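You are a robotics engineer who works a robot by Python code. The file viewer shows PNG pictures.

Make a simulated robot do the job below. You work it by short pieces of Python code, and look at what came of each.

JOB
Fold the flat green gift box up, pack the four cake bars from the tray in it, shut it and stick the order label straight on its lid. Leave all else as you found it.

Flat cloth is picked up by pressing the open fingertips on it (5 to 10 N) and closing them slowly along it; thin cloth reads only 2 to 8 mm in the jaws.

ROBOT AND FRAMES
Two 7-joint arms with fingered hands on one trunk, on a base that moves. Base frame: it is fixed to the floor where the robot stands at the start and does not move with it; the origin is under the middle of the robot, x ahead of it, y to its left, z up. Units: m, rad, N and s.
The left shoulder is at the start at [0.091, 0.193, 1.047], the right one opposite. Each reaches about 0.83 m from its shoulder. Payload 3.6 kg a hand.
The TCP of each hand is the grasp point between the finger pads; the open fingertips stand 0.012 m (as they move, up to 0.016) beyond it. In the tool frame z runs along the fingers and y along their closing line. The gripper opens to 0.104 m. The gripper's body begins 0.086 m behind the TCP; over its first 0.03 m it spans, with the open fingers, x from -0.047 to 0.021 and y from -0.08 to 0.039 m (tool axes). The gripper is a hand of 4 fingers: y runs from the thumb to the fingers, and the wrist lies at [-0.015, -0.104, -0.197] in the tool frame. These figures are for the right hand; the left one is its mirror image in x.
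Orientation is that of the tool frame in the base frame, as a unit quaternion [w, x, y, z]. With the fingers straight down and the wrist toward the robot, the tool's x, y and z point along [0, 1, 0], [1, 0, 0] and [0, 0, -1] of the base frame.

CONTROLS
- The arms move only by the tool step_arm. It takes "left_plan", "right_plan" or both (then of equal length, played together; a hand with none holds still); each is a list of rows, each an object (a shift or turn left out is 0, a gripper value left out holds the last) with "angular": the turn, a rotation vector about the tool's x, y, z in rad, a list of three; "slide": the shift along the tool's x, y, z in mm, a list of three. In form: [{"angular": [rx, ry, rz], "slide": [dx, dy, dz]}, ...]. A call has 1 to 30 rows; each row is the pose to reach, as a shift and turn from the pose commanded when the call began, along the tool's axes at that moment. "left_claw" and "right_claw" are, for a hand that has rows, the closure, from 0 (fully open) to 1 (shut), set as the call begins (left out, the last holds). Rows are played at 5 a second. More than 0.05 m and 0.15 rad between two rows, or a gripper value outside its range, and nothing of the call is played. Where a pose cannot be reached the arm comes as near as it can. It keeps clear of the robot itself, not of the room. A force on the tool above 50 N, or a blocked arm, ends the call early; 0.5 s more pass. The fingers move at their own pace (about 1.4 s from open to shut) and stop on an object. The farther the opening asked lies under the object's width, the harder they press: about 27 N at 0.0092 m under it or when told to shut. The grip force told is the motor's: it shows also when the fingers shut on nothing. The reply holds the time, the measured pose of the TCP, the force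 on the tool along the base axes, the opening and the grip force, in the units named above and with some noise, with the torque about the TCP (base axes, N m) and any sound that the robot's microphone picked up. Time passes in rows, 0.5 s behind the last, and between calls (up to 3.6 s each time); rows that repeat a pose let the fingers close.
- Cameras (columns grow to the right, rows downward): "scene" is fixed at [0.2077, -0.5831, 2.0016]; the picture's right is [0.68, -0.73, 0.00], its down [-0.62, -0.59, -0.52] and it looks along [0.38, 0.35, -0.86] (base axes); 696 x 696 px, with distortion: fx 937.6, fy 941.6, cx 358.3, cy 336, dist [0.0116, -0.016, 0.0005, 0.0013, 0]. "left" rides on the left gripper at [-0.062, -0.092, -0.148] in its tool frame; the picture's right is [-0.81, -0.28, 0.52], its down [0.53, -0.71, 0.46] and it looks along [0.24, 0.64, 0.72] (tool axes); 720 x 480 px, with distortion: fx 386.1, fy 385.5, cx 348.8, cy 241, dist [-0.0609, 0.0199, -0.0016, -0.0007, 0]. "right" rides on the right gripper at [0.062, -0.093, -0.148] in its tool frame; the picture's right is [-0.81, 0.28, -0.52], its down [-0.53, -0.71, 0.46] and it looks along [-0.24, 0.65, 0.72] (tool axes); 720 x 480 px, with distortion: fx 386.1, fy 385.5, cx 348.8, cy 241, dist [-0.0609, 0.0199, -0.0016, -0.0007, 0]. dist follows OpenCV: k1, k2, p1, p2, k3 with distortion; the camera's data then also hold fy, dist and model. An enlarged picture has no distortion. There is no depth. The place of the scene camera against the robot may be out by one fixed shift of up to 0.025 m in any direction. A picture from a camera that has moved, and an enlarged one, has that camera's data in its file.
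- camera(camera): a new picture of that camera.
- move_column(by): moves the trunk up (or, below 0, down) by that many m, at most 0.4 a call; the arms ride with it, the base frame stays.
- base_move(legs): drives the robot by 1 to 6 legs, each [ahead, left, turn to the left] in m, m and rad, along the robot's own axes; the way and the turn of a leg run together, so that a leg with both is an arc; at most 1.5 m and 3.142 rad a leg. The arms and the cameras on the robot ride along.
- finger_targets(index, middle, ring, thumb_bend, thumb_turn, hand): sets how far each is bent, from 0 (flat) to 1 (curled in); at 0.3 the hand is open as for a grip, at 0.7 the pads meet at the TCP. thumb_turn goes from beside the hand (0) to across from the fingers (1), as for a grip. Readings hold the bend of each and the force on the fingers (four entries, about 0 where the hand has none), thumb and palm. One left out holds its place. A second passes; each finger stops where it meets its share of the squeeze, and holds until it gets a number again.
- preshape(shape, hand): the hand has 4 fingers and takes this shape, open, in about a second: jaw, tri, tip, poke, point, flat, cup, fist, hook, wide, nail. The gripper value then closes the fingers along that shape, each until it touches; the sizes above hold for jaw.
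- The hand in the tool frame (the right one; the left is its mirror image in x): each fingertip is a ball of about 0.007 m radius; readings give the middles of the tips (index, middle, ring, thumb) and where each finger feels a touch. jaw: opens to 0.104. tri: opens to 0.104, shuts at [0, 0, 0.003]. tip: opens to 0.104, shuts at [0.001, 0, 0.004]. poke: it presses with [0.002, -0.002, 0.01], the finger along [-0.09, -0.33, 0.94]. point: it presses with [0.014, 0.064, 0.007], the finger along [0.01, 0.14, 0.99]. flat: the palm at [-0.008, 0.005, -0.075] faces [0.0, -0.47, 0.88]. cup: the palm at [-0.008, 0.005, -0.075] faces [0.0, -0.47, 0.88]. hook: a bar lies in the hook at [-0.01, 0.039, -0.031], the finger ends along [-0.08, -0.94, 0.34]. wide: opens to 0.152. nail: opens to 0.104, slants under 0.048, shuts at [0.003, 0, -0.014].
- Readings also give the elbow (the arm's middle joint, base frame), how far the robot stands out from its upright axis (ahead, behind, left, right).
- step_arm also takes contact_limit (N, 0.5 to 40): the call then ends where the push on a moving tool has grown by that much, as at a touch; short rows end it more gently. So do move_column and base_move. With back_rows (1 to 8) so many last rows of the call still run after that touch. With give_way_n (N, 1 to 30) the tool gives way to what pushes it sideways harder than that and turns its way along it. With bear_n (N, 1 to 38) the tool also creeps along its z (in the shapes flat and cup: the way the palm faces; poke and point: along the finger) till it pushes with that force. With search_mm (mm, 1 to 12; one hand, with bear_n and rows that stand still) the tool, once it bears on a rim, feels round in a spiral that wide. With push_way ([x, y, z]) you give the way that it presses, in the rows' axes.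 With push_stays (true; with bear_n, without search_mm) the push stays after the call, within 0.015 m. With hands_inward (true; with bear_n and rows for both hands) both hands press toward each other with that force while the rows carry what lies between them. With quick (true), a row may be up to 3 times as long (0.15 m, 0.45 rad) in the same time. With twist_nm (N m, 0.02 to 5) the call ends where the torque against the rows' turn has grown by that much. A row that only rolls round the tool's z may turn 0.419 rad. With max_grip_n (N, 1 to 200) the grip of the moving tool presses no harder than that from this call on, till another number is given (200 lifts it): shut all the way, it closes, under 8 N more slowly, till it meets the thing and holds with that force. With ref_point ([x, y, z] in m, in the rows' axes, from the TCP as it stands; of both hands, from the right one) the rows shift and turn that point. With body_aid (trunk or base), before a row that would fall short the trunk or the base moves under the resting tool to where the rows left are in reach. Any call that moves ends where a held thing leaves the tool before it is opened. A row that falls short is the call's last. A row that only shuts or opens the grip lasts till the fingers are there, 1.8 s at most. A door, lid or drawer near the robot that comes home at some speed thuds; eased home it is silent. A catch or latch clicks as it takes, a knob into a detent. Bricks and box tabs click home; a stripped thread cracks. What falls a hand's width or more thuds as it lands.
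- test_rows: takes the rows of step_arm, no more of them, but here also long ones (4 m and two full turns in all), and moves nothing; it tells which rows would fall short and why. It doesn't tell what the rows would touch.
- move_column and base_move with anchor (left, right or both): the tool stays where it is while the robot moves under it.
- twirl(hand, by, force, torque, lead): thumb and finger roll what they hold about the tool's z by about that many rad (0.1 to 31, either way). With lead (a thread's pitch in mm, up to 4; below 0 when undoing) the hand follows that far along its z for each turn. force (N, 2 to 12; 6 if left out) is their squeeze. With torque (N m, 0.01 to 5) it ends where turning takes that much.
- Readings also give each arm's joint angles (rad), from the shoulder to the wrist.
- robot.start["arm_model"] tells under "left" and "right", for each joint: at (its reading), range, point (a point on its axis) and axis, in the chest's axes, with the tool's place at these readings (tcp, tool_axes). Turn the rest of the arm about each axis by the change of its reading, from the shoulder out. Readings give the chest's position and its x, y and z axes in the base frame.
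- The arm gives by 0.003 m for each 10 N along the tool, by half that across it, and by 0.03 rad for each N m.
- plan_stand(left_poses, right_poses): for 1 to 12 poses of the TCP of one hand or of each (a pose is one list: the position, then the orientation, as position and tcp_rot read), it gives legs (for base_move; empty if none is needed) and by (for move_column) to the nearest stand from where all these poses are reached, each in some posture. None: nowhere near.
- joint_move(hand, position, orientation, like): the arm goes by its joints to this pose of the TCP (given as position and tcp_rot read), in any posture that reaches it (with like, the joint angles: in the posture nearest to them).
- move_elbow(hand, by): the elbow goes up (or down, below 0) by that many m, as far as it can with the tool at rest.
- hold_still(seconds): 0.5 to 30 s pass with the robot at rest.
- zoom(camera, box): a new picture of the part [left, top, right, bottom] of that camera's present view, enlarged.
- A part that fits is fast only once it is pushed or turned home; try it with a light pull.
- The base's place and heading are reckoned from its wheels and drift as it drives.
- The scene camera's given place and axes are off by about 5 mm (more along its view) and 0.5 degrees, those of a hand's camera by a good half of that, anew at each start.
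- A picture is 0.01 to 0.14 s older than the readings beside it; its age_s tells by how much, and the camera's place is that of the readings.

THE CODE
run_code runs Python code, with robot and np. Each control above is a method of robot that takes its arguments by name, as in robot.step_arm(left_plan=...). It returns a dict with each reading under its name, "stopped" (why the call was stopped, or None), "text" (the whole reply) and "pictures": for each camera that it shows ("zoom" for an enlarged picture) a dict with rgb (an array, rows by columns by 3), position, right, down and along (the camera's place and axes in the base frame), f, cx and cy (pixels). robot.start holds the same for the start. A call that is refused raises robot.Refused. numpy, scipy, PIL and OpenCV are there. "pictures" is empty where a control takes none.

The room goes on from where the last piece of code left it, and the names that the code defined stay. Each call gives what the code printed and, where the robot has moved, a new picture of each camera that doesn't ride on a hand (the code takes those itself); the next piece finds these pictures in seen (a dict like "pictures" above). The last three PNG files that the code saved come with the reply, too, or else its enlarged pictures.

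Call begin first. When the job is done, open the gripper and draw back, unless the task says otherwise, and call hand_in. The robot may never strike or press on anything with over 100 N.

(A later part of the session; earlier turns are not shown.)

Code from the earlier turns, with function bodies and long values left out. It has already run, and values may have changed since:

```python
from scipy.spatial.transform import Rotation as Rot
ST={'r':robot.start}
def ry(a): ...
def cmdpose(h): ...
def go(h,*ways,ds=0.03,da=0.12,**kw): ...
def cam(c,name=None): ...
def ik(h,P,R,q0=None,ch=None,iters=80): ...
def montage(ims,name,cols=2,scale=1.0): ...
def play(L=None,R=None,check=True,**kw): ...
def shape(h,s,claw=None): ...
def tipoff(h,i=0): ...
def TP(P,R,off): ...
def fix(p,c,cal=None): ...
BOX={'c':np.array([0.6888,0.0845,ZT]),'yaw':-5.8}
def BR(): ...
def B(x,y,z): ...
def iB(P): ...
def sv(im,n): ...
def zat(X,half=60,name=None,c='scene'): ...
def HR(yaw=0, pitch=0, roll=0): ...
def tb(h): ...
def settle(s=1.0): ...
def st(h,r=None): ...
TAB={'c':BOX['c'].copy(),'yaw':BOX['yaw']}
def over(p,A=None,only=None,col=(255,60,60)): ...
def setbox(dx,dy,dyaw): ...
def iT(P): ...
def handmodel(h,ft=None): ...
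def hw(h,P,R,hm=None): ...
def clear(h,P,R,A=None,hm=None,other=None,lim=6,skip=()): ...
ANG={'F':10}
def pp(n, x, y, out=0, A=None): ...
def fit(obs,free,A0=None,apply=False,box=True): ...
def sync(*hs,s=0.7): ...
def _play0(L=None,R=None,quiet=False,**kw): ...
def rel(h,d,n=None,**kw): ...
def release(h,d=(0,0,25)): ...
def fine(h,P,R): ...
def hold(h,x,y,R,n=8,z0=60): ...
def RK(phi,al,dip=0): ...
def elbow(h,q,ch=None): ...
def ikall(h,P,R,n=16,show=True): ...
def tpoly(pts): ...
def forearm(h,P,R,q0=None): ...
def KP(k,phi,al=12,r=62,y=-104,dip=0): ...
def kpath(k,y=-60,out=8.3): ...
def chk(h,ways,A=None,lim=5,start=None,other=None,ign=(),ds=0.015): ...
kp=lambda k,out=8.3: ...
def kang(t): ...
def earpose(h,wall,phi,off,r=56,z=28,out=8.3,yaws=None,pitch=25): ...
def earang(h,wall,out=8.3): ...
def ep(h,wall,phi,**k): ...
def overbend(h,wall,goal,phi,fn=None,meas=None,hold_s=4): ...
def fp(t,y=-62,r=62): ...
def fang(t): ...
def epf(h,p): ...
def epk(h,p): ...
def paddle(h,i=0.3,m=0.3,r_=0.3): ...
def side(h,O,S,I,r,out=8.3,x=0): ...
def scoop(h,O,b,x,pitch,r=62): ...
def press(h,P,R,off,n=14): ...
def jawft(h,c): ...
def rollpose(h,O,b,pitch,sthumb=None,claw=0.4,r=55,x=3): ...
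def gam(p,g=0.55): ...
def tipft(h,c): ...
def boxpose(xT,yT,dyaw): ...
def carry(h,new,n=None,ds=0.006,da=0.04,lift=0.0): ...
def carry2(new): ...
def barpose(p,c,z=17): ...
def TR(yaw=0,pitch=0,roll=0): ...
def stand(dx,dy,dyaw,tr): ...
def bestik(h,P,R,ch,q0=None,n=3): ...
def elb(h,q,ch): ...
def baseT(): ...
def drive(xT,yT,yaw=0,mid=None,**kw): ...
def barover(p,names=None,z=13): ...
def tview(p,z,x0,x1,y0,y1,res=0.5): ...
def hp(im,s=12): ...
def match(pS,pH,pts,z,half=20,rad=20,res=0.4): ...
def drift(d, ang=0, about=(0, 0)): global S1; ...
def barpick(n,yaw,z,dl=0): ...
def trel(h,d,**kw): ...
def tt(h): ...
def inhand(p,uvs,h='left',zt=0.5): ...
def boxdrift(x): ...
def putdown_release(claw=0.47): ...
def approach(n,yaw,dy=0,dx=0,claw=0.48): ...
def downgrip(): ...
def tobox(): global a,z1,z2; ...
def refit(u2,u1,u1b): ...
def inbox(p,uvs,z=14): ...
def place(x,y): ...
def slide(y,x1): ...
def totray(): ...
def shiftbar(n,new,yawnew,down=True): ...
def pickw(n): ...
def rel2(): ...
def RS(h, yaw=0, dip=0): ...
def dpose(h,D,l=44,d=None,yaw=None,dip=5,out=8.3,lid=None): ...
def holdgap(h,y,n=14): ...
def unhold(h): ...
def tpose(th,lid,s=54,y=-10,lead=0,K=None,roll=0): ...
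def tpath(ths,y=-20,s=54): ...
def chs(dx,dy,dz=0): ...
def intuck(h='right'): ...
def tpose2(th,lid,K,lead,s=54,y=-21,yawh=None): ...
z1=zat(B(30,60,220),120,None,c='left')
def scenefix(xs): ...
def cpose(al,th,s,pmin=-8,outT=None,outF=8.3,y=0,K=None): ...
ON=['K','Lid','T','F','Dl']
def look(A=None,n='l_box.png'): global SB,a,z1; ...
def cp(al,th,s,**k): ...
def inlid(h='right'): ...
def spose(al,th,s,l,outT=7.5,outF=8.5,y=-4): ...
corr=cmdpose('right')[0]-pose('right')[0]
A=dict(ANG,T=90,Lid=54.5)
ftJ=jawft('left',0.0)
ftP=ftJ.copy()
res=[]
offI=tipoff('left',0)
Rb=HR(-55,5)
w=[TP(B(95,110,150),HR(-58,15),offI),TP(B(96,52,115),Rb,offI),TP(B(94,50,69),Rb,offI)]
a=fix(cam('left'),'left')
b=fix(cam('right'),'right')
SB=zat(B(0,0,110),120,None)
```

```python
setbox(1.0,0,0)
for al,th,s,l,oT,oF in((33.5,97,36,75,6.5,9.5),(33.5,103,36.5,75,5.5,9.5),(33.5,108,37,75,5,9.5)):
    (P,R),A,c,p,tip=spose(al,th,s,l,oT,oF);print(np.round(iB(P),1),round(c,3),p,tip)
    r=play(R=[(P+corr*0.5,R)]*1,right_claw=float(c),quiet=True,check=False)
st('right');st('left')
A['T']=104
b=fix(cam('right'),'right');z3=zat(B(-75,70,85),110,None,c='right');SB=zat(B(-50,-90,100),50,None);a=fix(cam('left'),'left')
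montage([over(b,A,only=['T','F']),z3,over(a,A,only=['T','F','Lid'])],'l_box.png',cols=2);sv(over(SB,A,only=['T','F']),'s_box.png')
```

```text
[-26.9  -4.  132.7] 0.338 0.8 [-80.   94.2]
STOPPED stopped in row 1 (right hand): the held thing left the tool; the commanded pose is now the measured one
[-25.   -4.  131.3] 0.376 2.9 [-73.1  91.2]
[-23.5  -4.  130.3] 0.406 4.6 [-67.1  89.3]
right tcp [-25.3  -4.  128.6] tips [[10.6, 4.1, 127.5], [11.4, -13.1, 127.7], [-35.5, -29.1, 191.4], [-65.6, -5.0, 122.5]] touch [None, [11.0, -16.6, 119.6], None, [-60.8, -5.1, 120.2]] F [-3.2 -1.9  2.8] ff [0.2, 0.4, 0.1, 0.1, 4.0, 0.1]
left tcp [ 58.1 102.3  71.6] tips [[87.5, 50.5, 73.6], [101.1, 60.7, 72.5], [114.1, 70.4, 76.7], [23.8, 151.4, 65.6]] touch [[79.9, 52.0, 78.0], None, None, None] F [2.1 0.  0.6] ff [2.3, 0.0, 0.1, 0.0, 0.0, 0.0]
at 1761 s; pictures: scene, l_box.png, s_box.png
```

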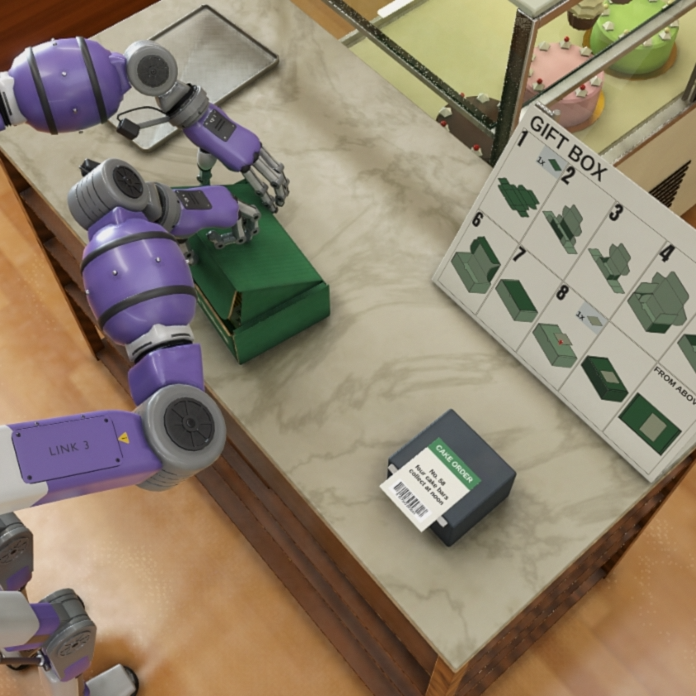

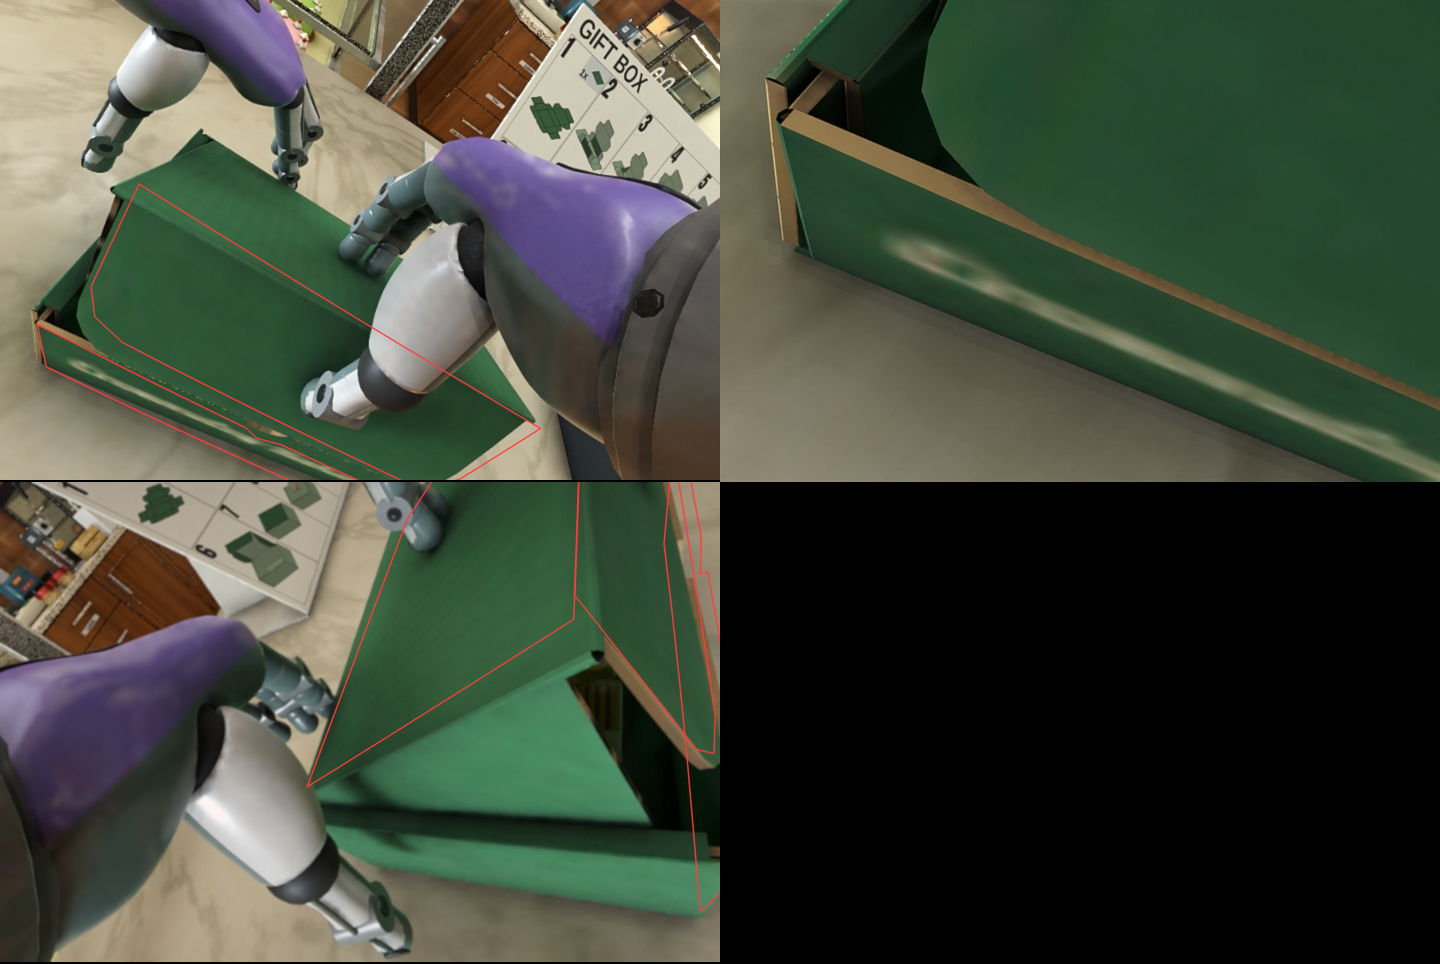

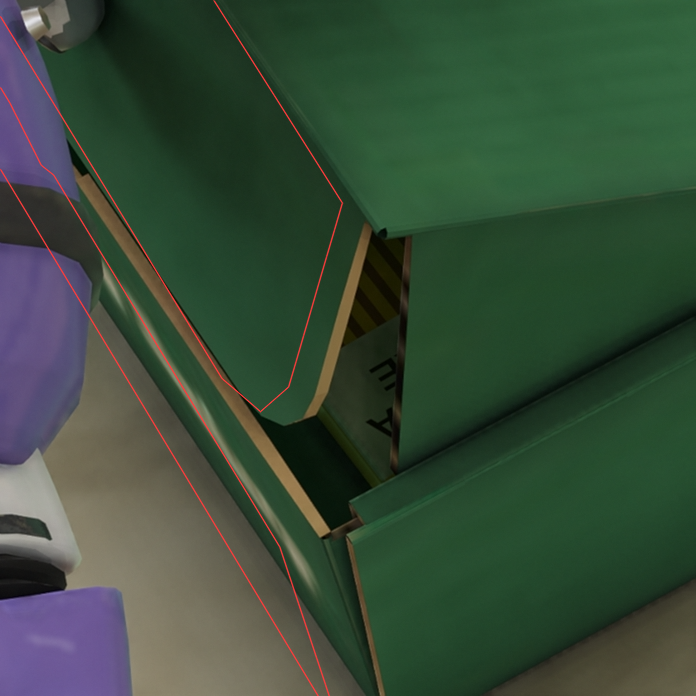

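```python
A=dict(ANG,T=100,Lid=58)
xs=fit([(SB,(383,233),'Lid',295,-103),(SB,(327,537),'F',-151.5,-108.25),(SB,(349,535),'Or',-75,-190.5),(SB,(312,413),'T',347,-97),(z3,(67,116),'F',-151.5,108.25),(z3,(50,83),'Ol',-75,190.5),(b,(113,189),'Lid',295,103),(b,(203,131),'K',152,109.5),(b,(534,422),'Lid',295,-103),(a,(597,173),'Lid',295,103),(a,(700,432),'base',-74.5,113)],['F','K','Lid','T'],A0=A,apply=True)
print('alpha',180-ANG['K']-ANG['Lid'],intuck(),inlid(),'tip',np.round(pp('T',367,0,1.25),1),'wall in',np.round(pp('F',-151.5,20,-1.25),1))
montage([over(b,only=['T','F']),over(z3,only=['T','F']),over(a,only=['T','F','Lid'])],'l_box.png',cols=2);sv(over(SB,only=['T','F']),'s_box.png')
```

```text
box [5.6 2.8 2.4] {'F': 86.4, 'K': 90.7, 'Lid': 59.6, 'T': 97.0} res mm [ 1.4  0.  -1.2 -2.7 -0.7 -1.6 -0.7 -2.6  1.5  1.7  2.5  1.2 -0.2  0.8  1.3  3.1 -1.   0.2  0.2  0.7  0.5  2. ]
alpha 29.71640316813432 [[-0.6, 1.1, 61.2], [-0.8, -16.1, 61.2], [-41.2, -30.1, -7.3], [33.6, -4.7, -7.5]] [[82.3, 1.1, -8.0], [82.3, -16.1, -8.2], [155.3, -30.1, -40.0], [146.3, -4.7, 34.2]] tip [-80.6   0.   84.7] wall in [-77.2  20.   79.2]
at 1761 s; pictures: l_box.png, s_box.png
```

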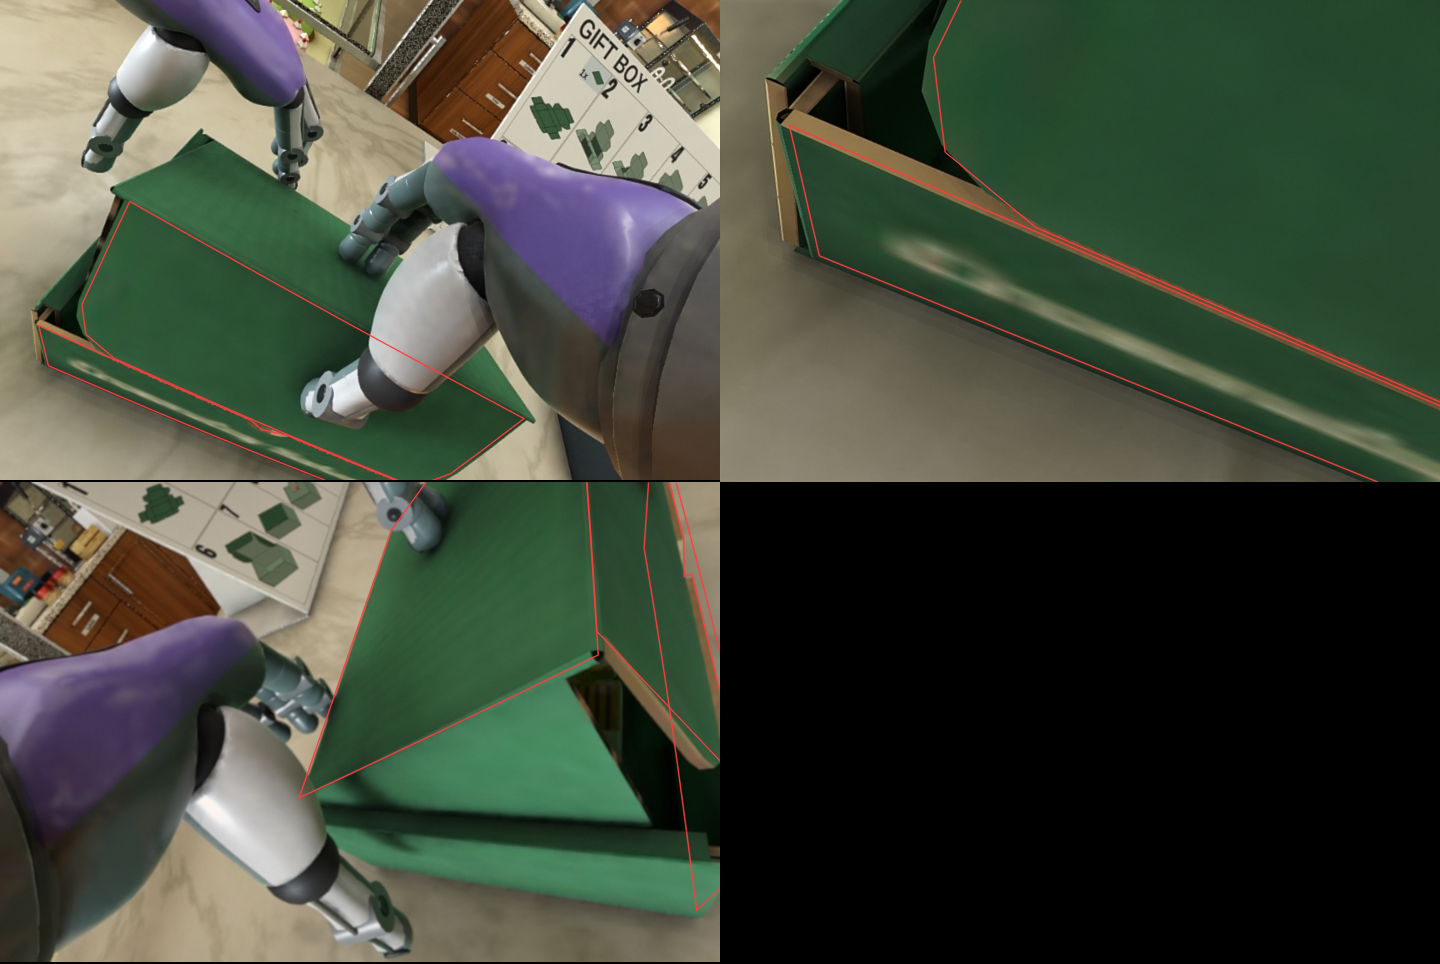

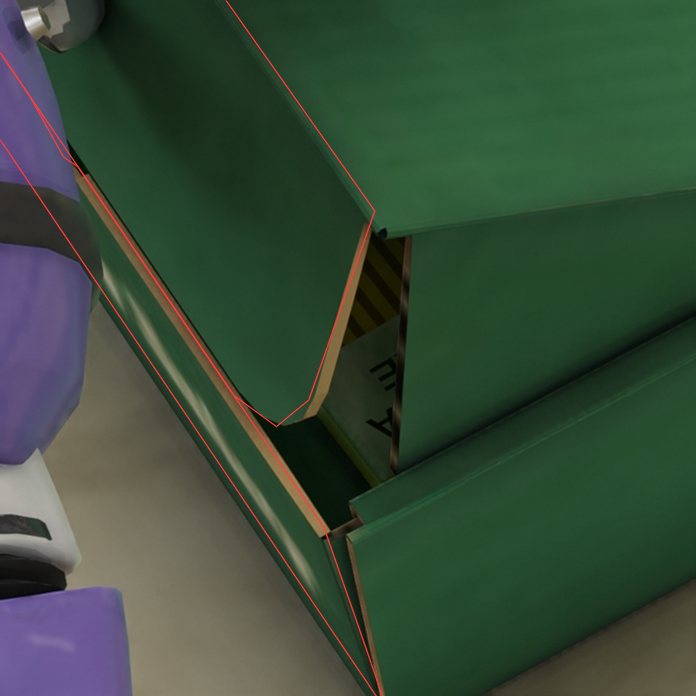

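```python
pr,Rr=cmdpose('right');pl,Rl=cmdpose('left')
r=play(L=[(pl+BR()@[-0.0015,0,0],Rl)]*2,R=[(pr+BR()@[0.002,0,0.0003],Rr),(pr+BR()@[0.004,0,0.0005],Rr)],check=False)
z3=zat(B(-75,70,85),110,None,c='right');SB=zat(B(-50,-90,100),50,None)
A=dict(ANG,T=103)
sv(over(z3,A,only=['F']),'l_box.png');sv(over(SB,A,only=['F']),'s_box.png')
```

```text
left tcp [57.3 96.2 72.9] tips [[79.5, 51.8, 72.7], [98.9, 53.2, 74.4], [112.2, 62.5, 78.5], [23.3, 145.9, 66.7]] touch [[72.7, 52.4, 79.1], None, None, None] F [ 3.3 -0.8  0.2] ff [3.0, 0.0, 0.0, 0.1, 0.0, 0.0]
right tcp [-31.6  -3.9 129. ] tips [[7.2, 2.3, 127.9], [5.9, -13.8, 128.7], [-44.8, -28.3, 185.1], [-69.0, -2.7, 122.2]] touch [None, [5.4, -18.8, 120.1], None, [-64.6, -2.7, 121.9]] F [-3.1 -1.3  2.4] ff [0.0, 0.6, 0.0, 0.0, 3.2, 0.0]
   t 1763.7 stopped: stopped in row 1 (right hand): the held thing left the tool; the commanded pose is now the measured one
at 1765 s; pictures: scene, l_box.png, s_box.png
```

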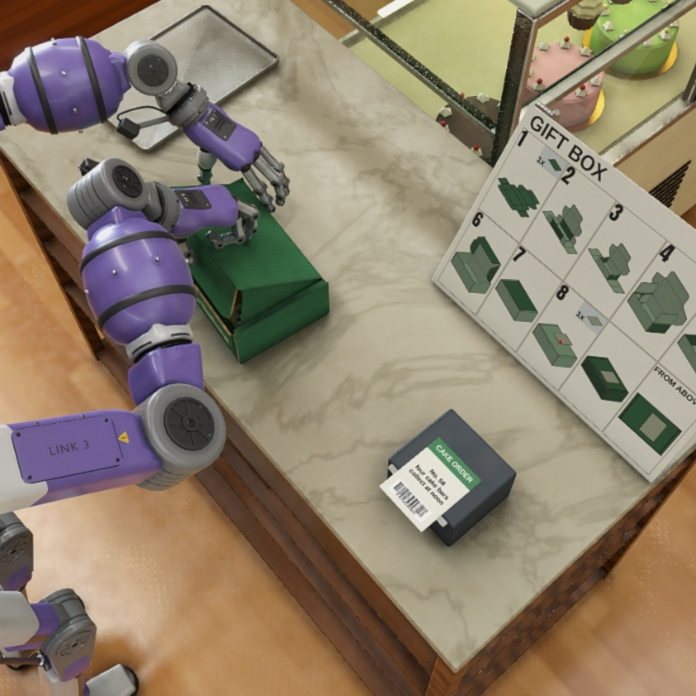

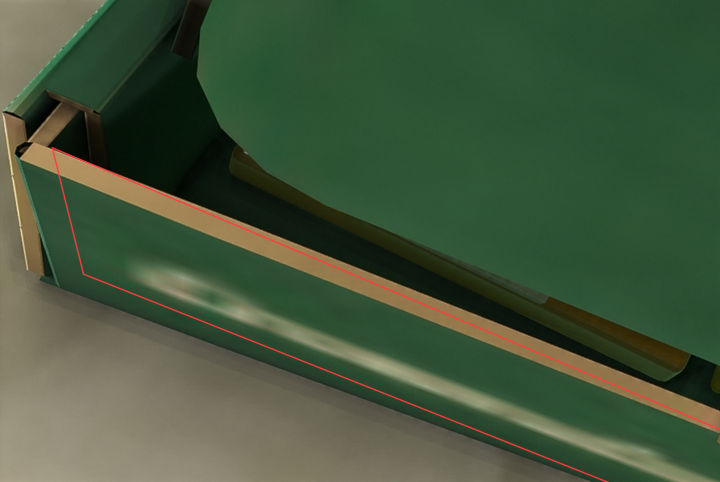

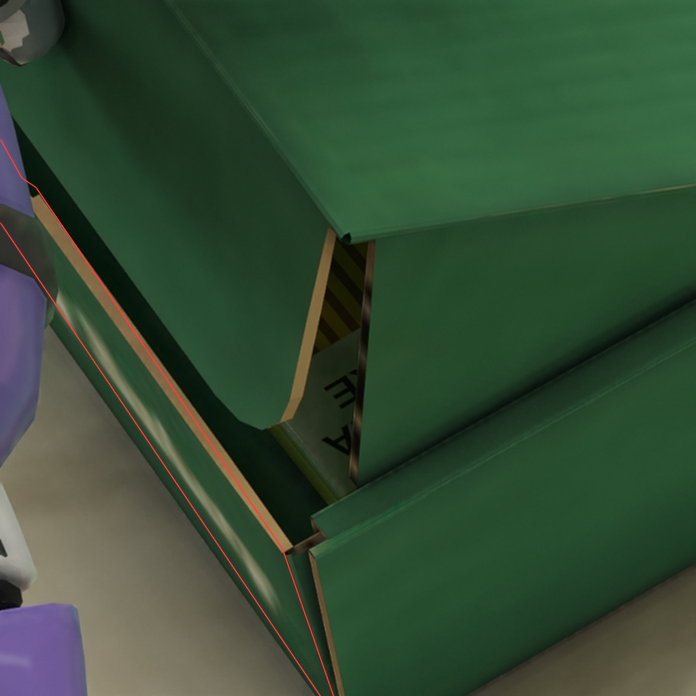

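```python
def rot_hinge(P,R,deg,hx=70.5,hz=79.7):
    c=B(hx,0,hz);D=BR()@ry(-deg)@BR().T;return c+D@(P-c),D@R
print(np.round(ry(-10)@[-1,0,0],2))
P1,R1=cmdpose('right');P1=P1+BR()@[0.001,0,0]
done=0
for k in range(3):
    degs=[d for d in(1.5,3,4.5,6,7.5,9,11) if d>done+0.5]
    if not degs: break
    r=play(R=[rot_hinge(P1,R1,d) for d in degs],contact_limit=6)
    done=np.degrees(np.linalg.norm(Rot.from_matrix(R1.T@cmdpose('right')[1]).as_rotvec()));print(done)
    if not(r['stopped'] and 'held thing' in r['stopped']): break
st('left')
z3=zat(B(-75,70,85),110,'l_box.png',c='right');SB=zat(B(-50,-90,100),50,'s_box.png')
```

```text
[-0.98  0.   -0.17]
right tcp [-36.3  -3.9 109.2] tips [[1.8, 2.7, 115.7], [1.2, -14.9, 115.7], [-60.1, -28.5, 161.7], [-71.8, -2.9, 95.3]] touch [None, None, None, [-65.9, -2.9, 95.9]] F [-3.9 -0.8  2.1] ff [0.0, 0.1, 0.1, 0.0, 3.2, 0.0]
   t 1769.6 stopped: None 
11.0
left tcp [56.8 96.5 72.8] tips [[79.6, 50.2, 72.8], [98.3, 53.4, 74.1], [111.6, 62.6, 78.3], [22.9, 146.3, 66.7]] touch [[74.7, 52.0, 78.9], None, None, None] F [ 1.5 -0.6  0.2] ff [2.1, 0.1, 0.0, 0.1, 0.1, 0.0]
at 1772 s; pictures: scene, l_box.png, s_box.png
```

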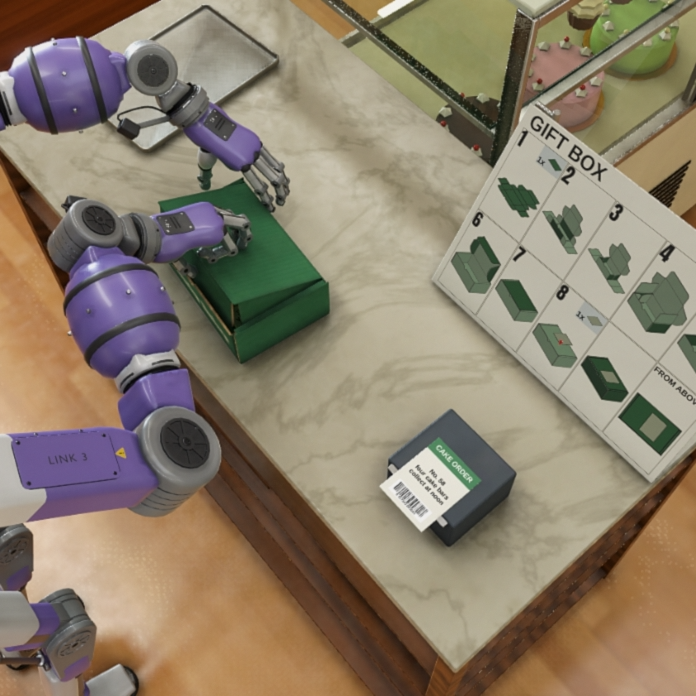

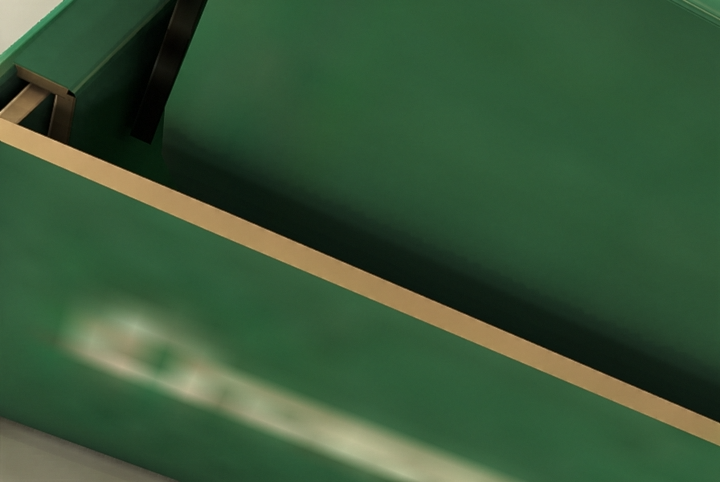

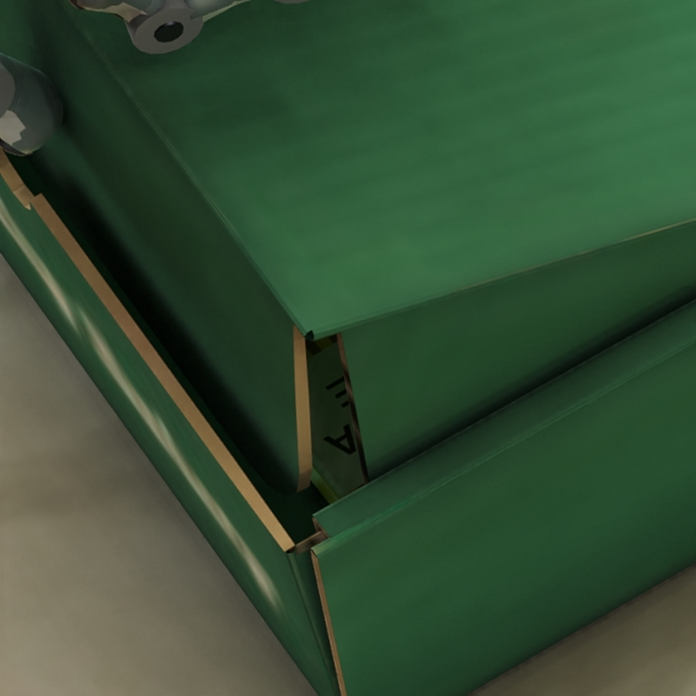

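```python
ft=np.array(ST['r']['right_fingertips']);offF=(ft[0]+ft[1])/2;print(ft)
def fpose(al,l,pitch,out=8.5):
    A=dict(ANG,K=91.5,Lid=88.5-al);return TP(B(*pp('Lid',152+l,-6,out,A)),HR(-2,pitch),offF)
w=[fpose(al,l,p) for al,l,p in((18,78,11),(15,80,6),(11,81,1),(7,82,-4),(3,82,-8),(0.5,82,-10))]
print([np.round(iB(P+R@ft[3])).tolist() for P,R in w])
r=go('right',*w,ds=0.004,da=0.05,contact_limit=10);print(r.get('heard'))
if r['stopped'] and 'held' in r['stopped']:
    zc=tb('right')[1,2];w2=[x for x in w if iB(x[0]+x[1]@offF)[2]<zc-1]
    r=go('right',*w2,ds=0.004,da=0.05,contact_limit=10);print(r.get('heard'))
settle(0.5);st('right');st('left')
ANG.update(K=91.5,Lid=88,T=88)
a=fix(cam('left'),'left');b=fix(cam('right'),'right');montage([a,b],'l_box.png',cols=1);SB=zat(B(0,-20,60),100,'s_box.png')
```

```text
[[ 0.0079  0.0382  0.0041]
 [-0.0097  0.0383  0.004 ]
 [-0.0252 -0.0077 -0.0568]
 [-0.0004 -0.0379  0.0038]]
[[-75.0, -3.0, 98.0], [-79.0, -3.0, 101.0], [-83.0, -3.0, 102.0], [-85.0, -3.0, 104.0], [-85.0, -3.0, 103.0], [-85.0, -3.0, 102.0]]
right tcp [-43.8  -3.1  99.9] tips [[-6.6, 3.7, 89.5], [-8.7, -12.8, 90.0], [-42.7, -28.5, 157.1], [-81.8, -2.3, 102.5]] touch [[-6.0, 9.3, 82.7], [-10.5, -16.4, 82.2], None, None] F [-0.7  0.3  1.1] ff [0.9, 0.6, 0.0, 0.0, 0.0, 0.0]
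   t 1776.7 stopped: None 
None
right tcp [-43.6  -3.4  99.5] tips [[-6.1, 4.0, 89.9], [-6.0, -12.5, 90.0], [-42.4, -28.9, 156.7], [-81.6, -2.7, 102.1]] touch [[-5.4, 7.7, 79.9], None, None, None] F [0.1 0.2 1.8] ff [2.0, 0.1, 0.0, 0.0, 0.1, 0.0]
left tcp [56.2 96.1 72.4] tips [[81.5, 46.3, 73.7], [97.5, 52.7, 73.6], [110.9, 61.9, 77.8], [22.5, 145.9, 66.4]] touch None F [-0.5 -0.   0.1] ff [0.1, 0.0, 0.1, 0.0, 0.0, 0.0]
at 1780 s; pictures: scene, l_box.png, s_box.png
```

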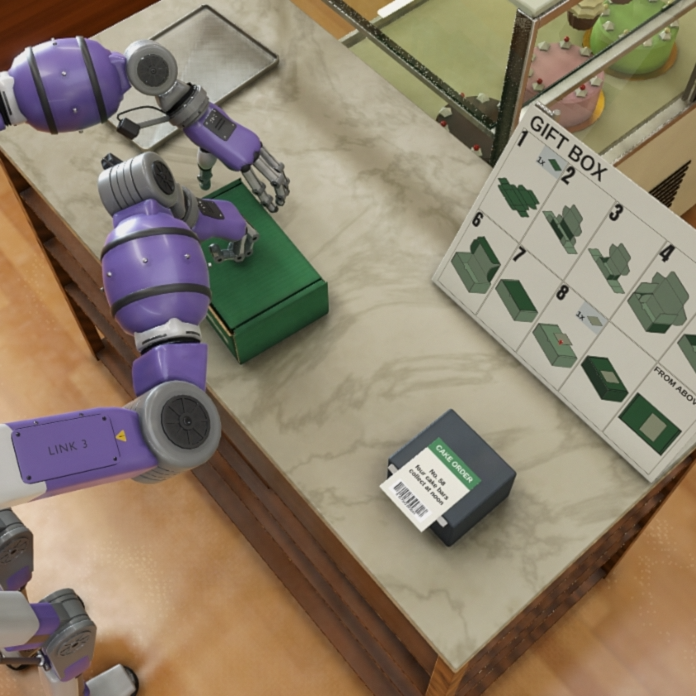

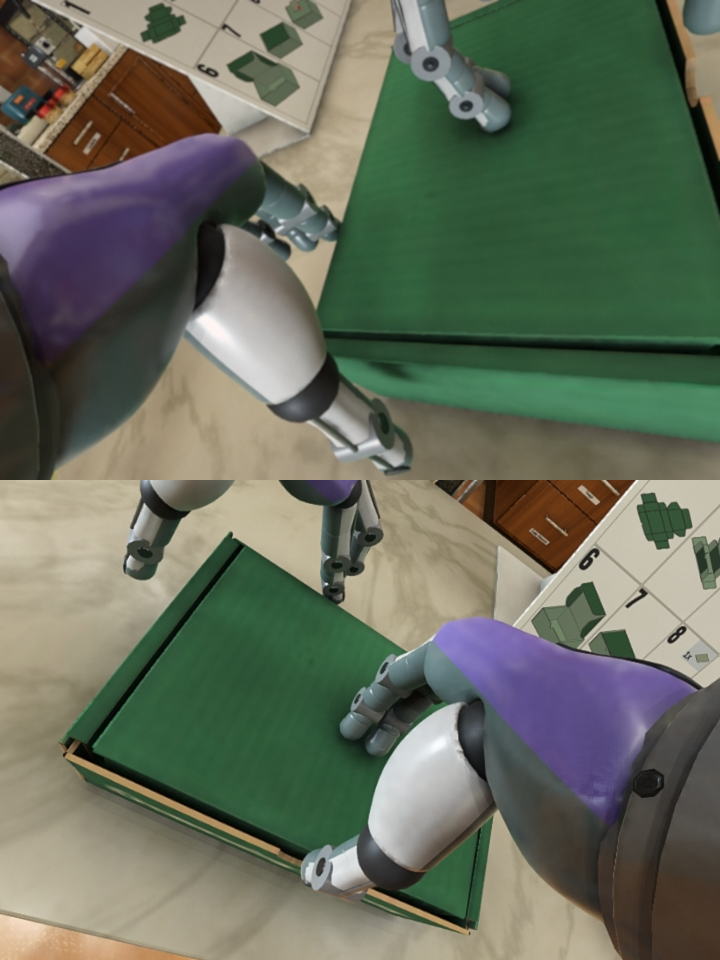

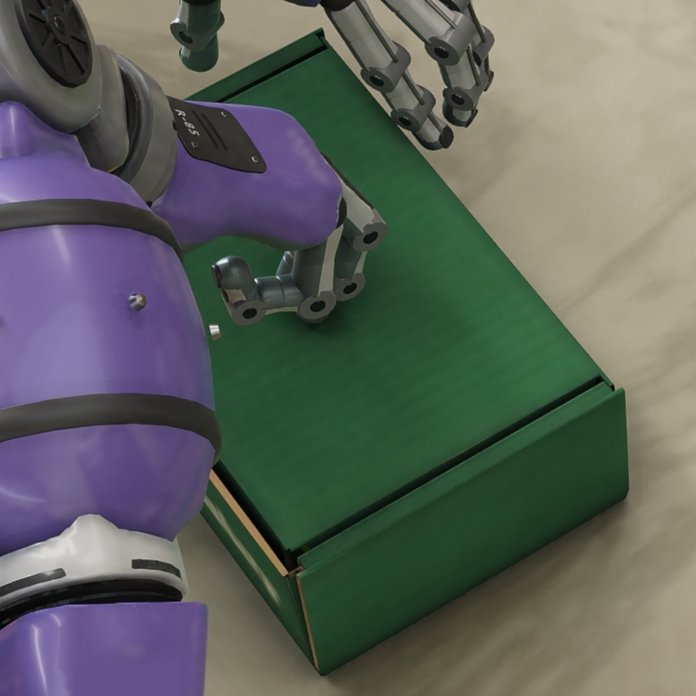

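```python
r=rel('right',(0,0,-6),ds=0.001,contact_limit=3);print(r.get('heard'))
rel('left',(10,0,0),quiet=True)
w=[TP(B(96,55,115),Rb,offI),TP(B(95,130,150),HR(-58,15),offI),(B(10,230,130),HR(-60,30))]
chk('left',w,lim=10);go('left',*w,quiet=True);settle(8);st('right')
a=fix(cam('left','l_box.png'),'left');SB=zat(B(0,-20,60),100,'s_box.png')
```

```text
right tcp [-45.5  -3.8  98.3] tips [[-8.4, 4.3, 86.6], [-9.0, -12.6, 89.4], [-44.3, -29.2, 155.5], [-83.5, -3.0, 100.9]] touch [[-7.9, 6.3, 79.8], None, None, None] F [ 0.6 -1.   2.2] ff [2.3, 0.0, 0.1, 0.0, 0.0, 0.1]
   t 1783.5 stopped: stopped in row 5 (right hand): the force on the tool changed by as much as was asked; the commanded pose now l 
None
chk left 15 rows: clear
right tcp [-44.3  -2.6  96.8] tips [[-7.3, 5.6, 86.4], [-7.9, -11.5, 87.8], [-43.0, -28.0, 154.0], [-82.3, -1.9, 99.5]] touch None F [0.1 0.  0.1] ff [0.2, 0.0, 0.0, 0.0, 0.0, 0.0]
at 1798 s; pictures: scene, l_box.png, s_box.png
```

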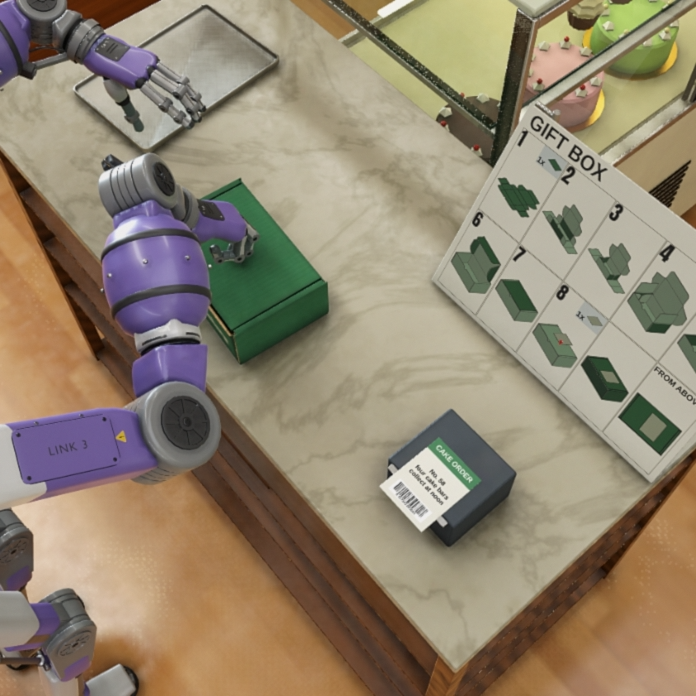

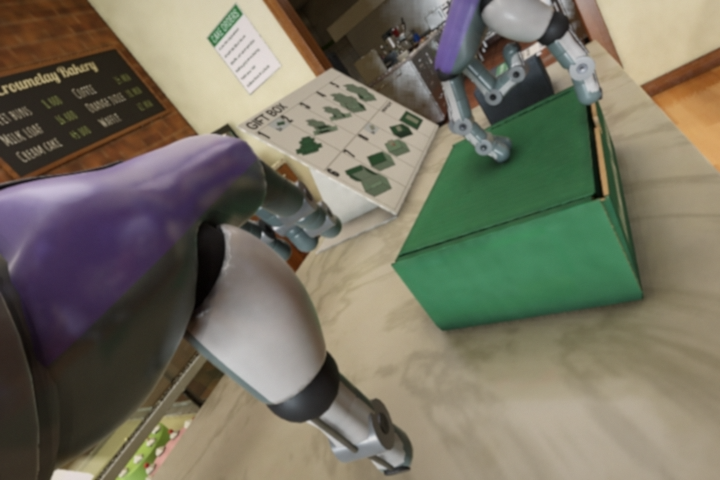

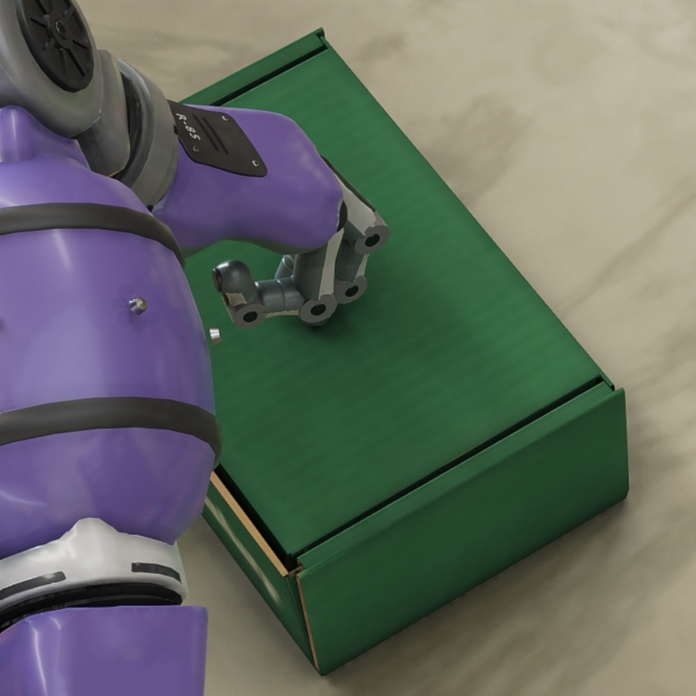

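```python
rel('right',(0,0,30),ds=0.006,quiet=True)
w=[(B(-40,-100,160),HR(25,10)),(B(-10,-230,135),HR(62,28))];chk('right',w,lim=12)
go('right',*w,right_claw=0.0,quiet=True);sync();settle(3)
z2=zat(B(0,110,50),130,None,c='left');z4=zat(B(0,-110,50),130,None,c='right')
a=fix(cam('left'),'left');b=fix(cam('right'),'right')
montage([a,b,z2,z4],'z.png',cols=2);SB=zat(B(0,0,60),105,'s_box.png')
```

```text
chk right 17 rows: clear
at 1814 s; pictures: scene, z.png, s_box.png
```

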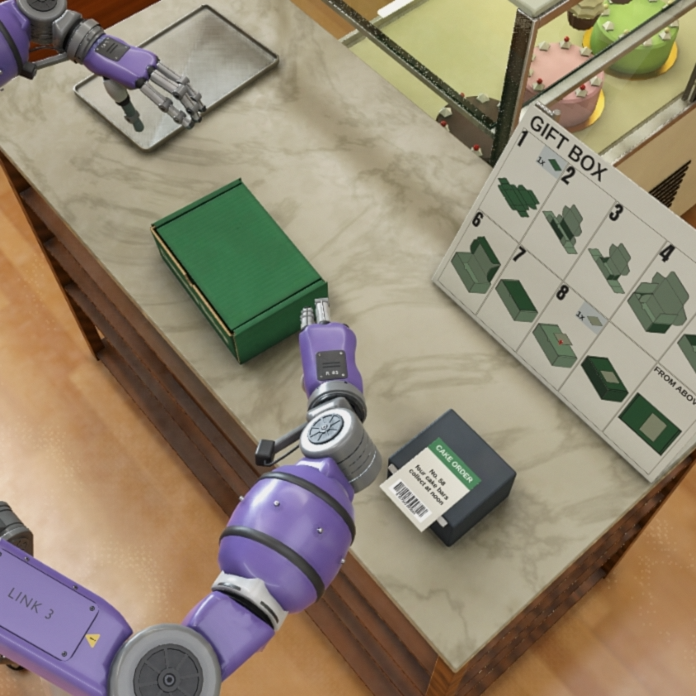

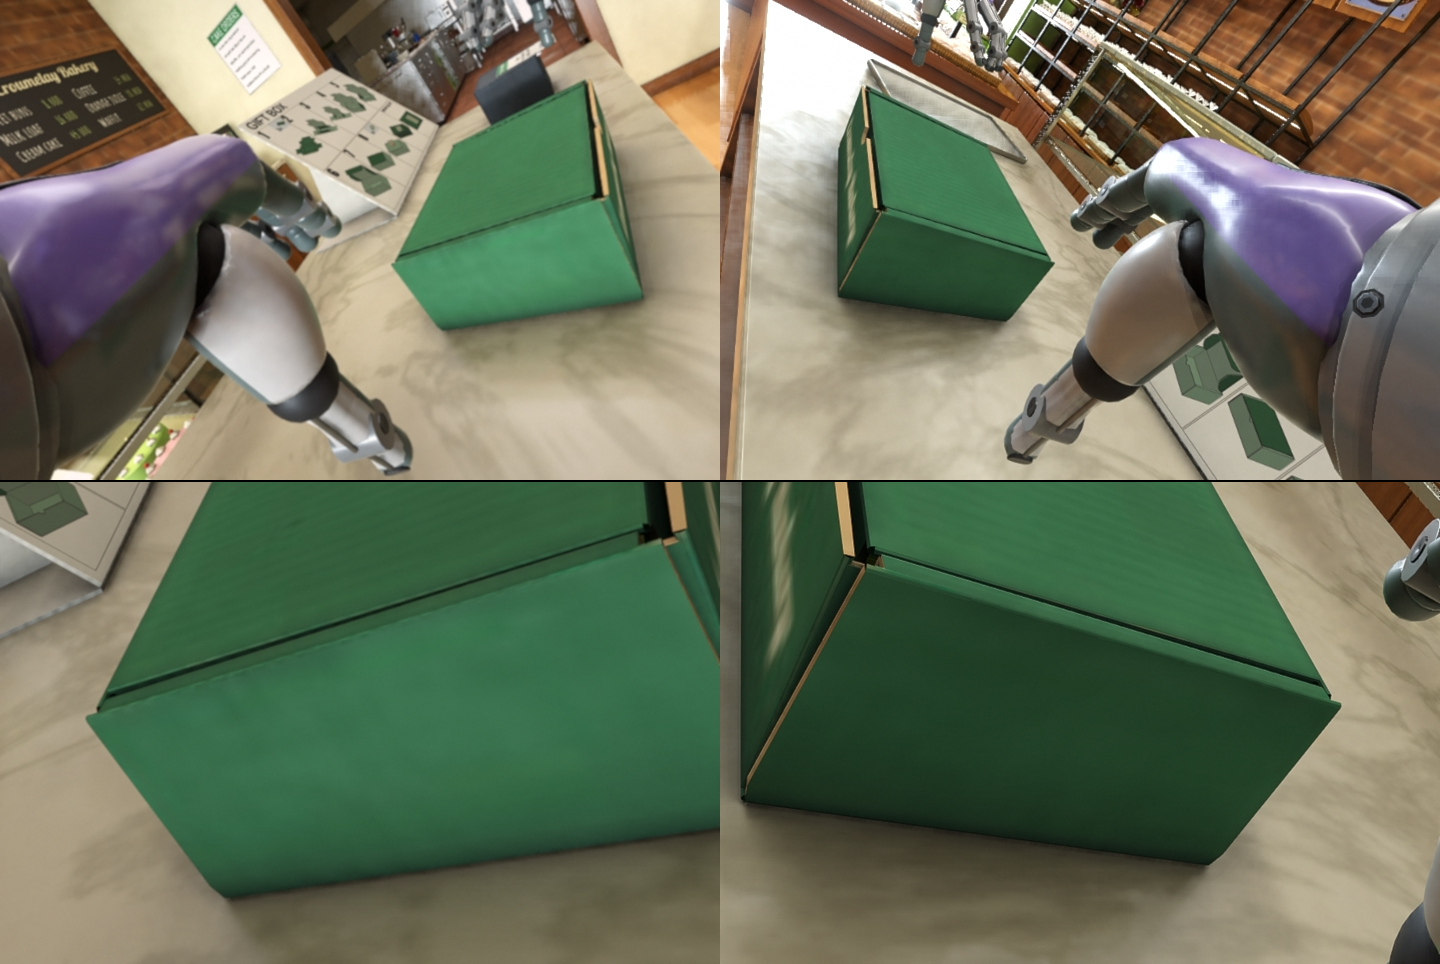

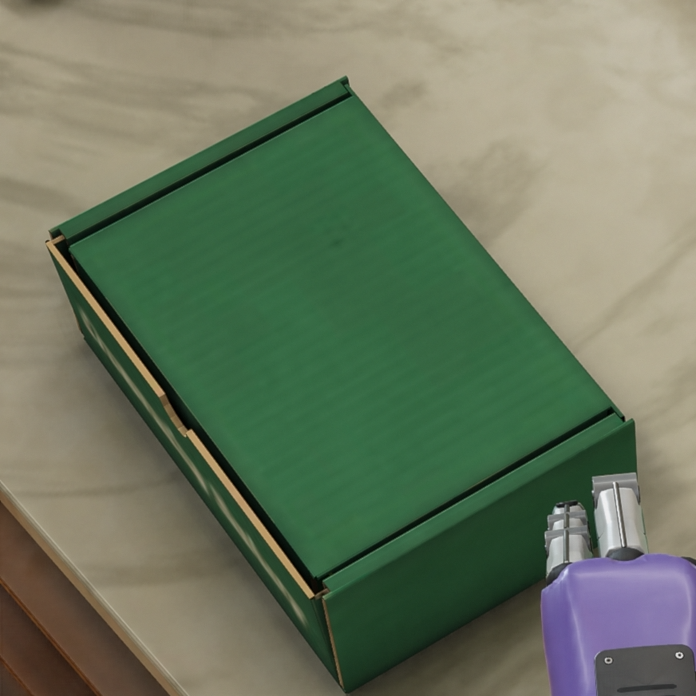

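```python
obs=[(z2,(226,414),'base',73.5,112),(z2,(88,236),'Ol',75,190.5),(z2,(663,60),'Ol',-75,190.5),(z2,(679,49),'F',-151.5,108.25),(z2,(644,44),'Lid',295,103),(z2,(102,224),'K',152,109.5),(a,(642,297),'base',-74.5,113),
(z4,(24,317),'base',-74.5,-113),(z4,(490,381),'base',73.5,-112),(z4,(619,224),'Or',75,-190.5),(z4,(142,84),'Or',-75,-190.5),(z4,(130,73),'F',-151.5,-108.25),(z4,(152,68),'Lid',295,-103),(z4,(610,214),'K',152,-109.5)]
x=fit(obs,['F','K','Lid'],apply=True)
sobs=[(SB,(348,79),'Ol',75,190.5),(SB,(51,230),'Ol',-75,190.5),(SB,(47,242),'F',-151.5,108.25),(SB,(311,596),'F',-151.5,-108.25),(SB,(325,596),'Or',-75,-190.5),(SB,(633,420),'Or',75,-190.5),(SB,(346,692),'base',-74.5,-113),(SB,(71,247),'Lid',295,103),(SB,(320,580),'Lid',295,-103)]
xs=fit(sobs,['F','Lid']);print(np.round(iT(BOX['c']),1),BOX['yaw']-TAB['yaw'])
ftT=np.array([[0.009,0.033,0.004],[-0.009,0.033,0.004],[-0.0253,-0.0076,-0.0552],[0,-0.0335,0.003]])
PL_,RL_=TP(B(84,48,71),Rb,offI);oth=hw('left',PL_,RL_)
for y in(45,35):
    P,R=TP(B(-86,y,70),HR(0,26),ftT[3]);print(clear('right',P,R,hm=handmodel('right',ftT),other=oth,lim=15),forearm('right',P,R))
```

```text
box [-3.   2.7  1.9] {'F': 86.5, 'K': 91.8, 'Lid': 88.9} res mm [-1.3 -2.  -0.2 -1.8 -0.6 -1.1 -0.1 -1.4  0.1 -0.  -0.4 -0.7  0.3 -0.3  0.1 -1.5 -0.9 -1.8 -0.8 -0.8  1.4 -0.3  0.4 -0.4  0.9  0.5 -1.6  0. ]
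box [-0.2 -1.5  0.2] {'F': 85.8, 'Lid': 89.5} res mm [ 0.4 -0.5  0.5  0.9  0.5  0.6 -0.3 -0.1 -0.4  0.1 -0.2 -0.8  0.  -0.3 -0.4 -0.1 -0.1  0.3]
[-32.3   2.8   0. ] -5.496414179568366
[('t2', 'F', 0.1), ('f02', 'Lid', 11.4), ('f12', 'Lid', 11.4), ('t2', 'Lid', 8.0), ('t2', 'T', 5.7)] ('ik 0.000 m 0.42', {}, 'elbow', array([-367., -215.,  134.]))
[('t2', 'F', 0.1), ('f02', 'Lid', 11.4), ('f12', 'Lid', 11.4), ('t2', 'Lid', 8.0), ('t2', 'T', 5.7)] ('ik 0.000 m 0.43', {}, 'elbow', array([-372., -221.,  132.]))
at 1814 s; pictures: none, as the robot has not moved
```

```python
scenefix(xs[:3])
w=[TP(B(95,130,150),HR(-58,15),offI),TP(B(96,50,115),Rb,offI),TP(B(92,46,71),Rb,offI)]
chk('left',w,lim=8)
go('left',w[0],quiet=True,ds=0.02);go('left',*w[1:],ds=0.01,contact_limit=3,quiet=True);sync('left')
play(R=[cmdpose('right')]*5,right_claw=0.5,check=False,quiet=True);settle(0.5);offT=tipoff('right',3);Rt=HR(0,26)
w=[TP(B(-80,-110,140),HR(25,26),offT),TP(B(-96,42,120),Rt,offT),TP(B(-94,42,71),Rt,offT)]
chk('right',w,lim=8)
go('right',*w[:2],quiet=True,ds=0.02);go('right',w[2],ds=0.008,contact_limit=3,quiet=True);sync('right');st('right')
for i in range(8):
    rel('left',(-2.0,0,0),quiet=True);r=ST['r'];print(tb('left')[0],r['left_finger forces'])
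    if r['left_finger forces'][0]>0.4 or tb('left')[0,0]<80.5: break
b=fix(cam('right','r_box.png'),'right')
```

```text
chk left 14 rows: clear
  off left [-0.5 -1.   3.9] ang 0.3
chk right 24 rows: t2-F 8@23
  off right [-3.   0.3  3.4] ang 0.5
  off right [-1.7  0.8  4. ] ang 0.5
right tcp [-66.6  42.5  92.5] tips [[-35.4, 50.7, 103.1], [-35.7, 34.3, 103.3], [-97.5, 16.9, 138.1], [-95.4, 42.3, 74.7]] touch None F [-0.1  0.2 -0.3] ff [0.0, 0.1, 0.1, 0.1, 0.0, 0.0]
[89.2 45.5 74.4] [0.0, 0.0, 0.1, 0.1, 0.0, 0.0]
[87.7 46.2 73.8] [0.0, 0.1, 0.1, 0.1, 0.0, 0.0]
[85.9 44.7 72.3] [0.0, 0.1, 0.0, 0.0, 0.0, 0.0]
[85.1 47.8 73.9] [0.6, 0.0, 0.0, 0.1, 0.1, 0.1]
at 1844 s; pictures: scene, r_box.png
```

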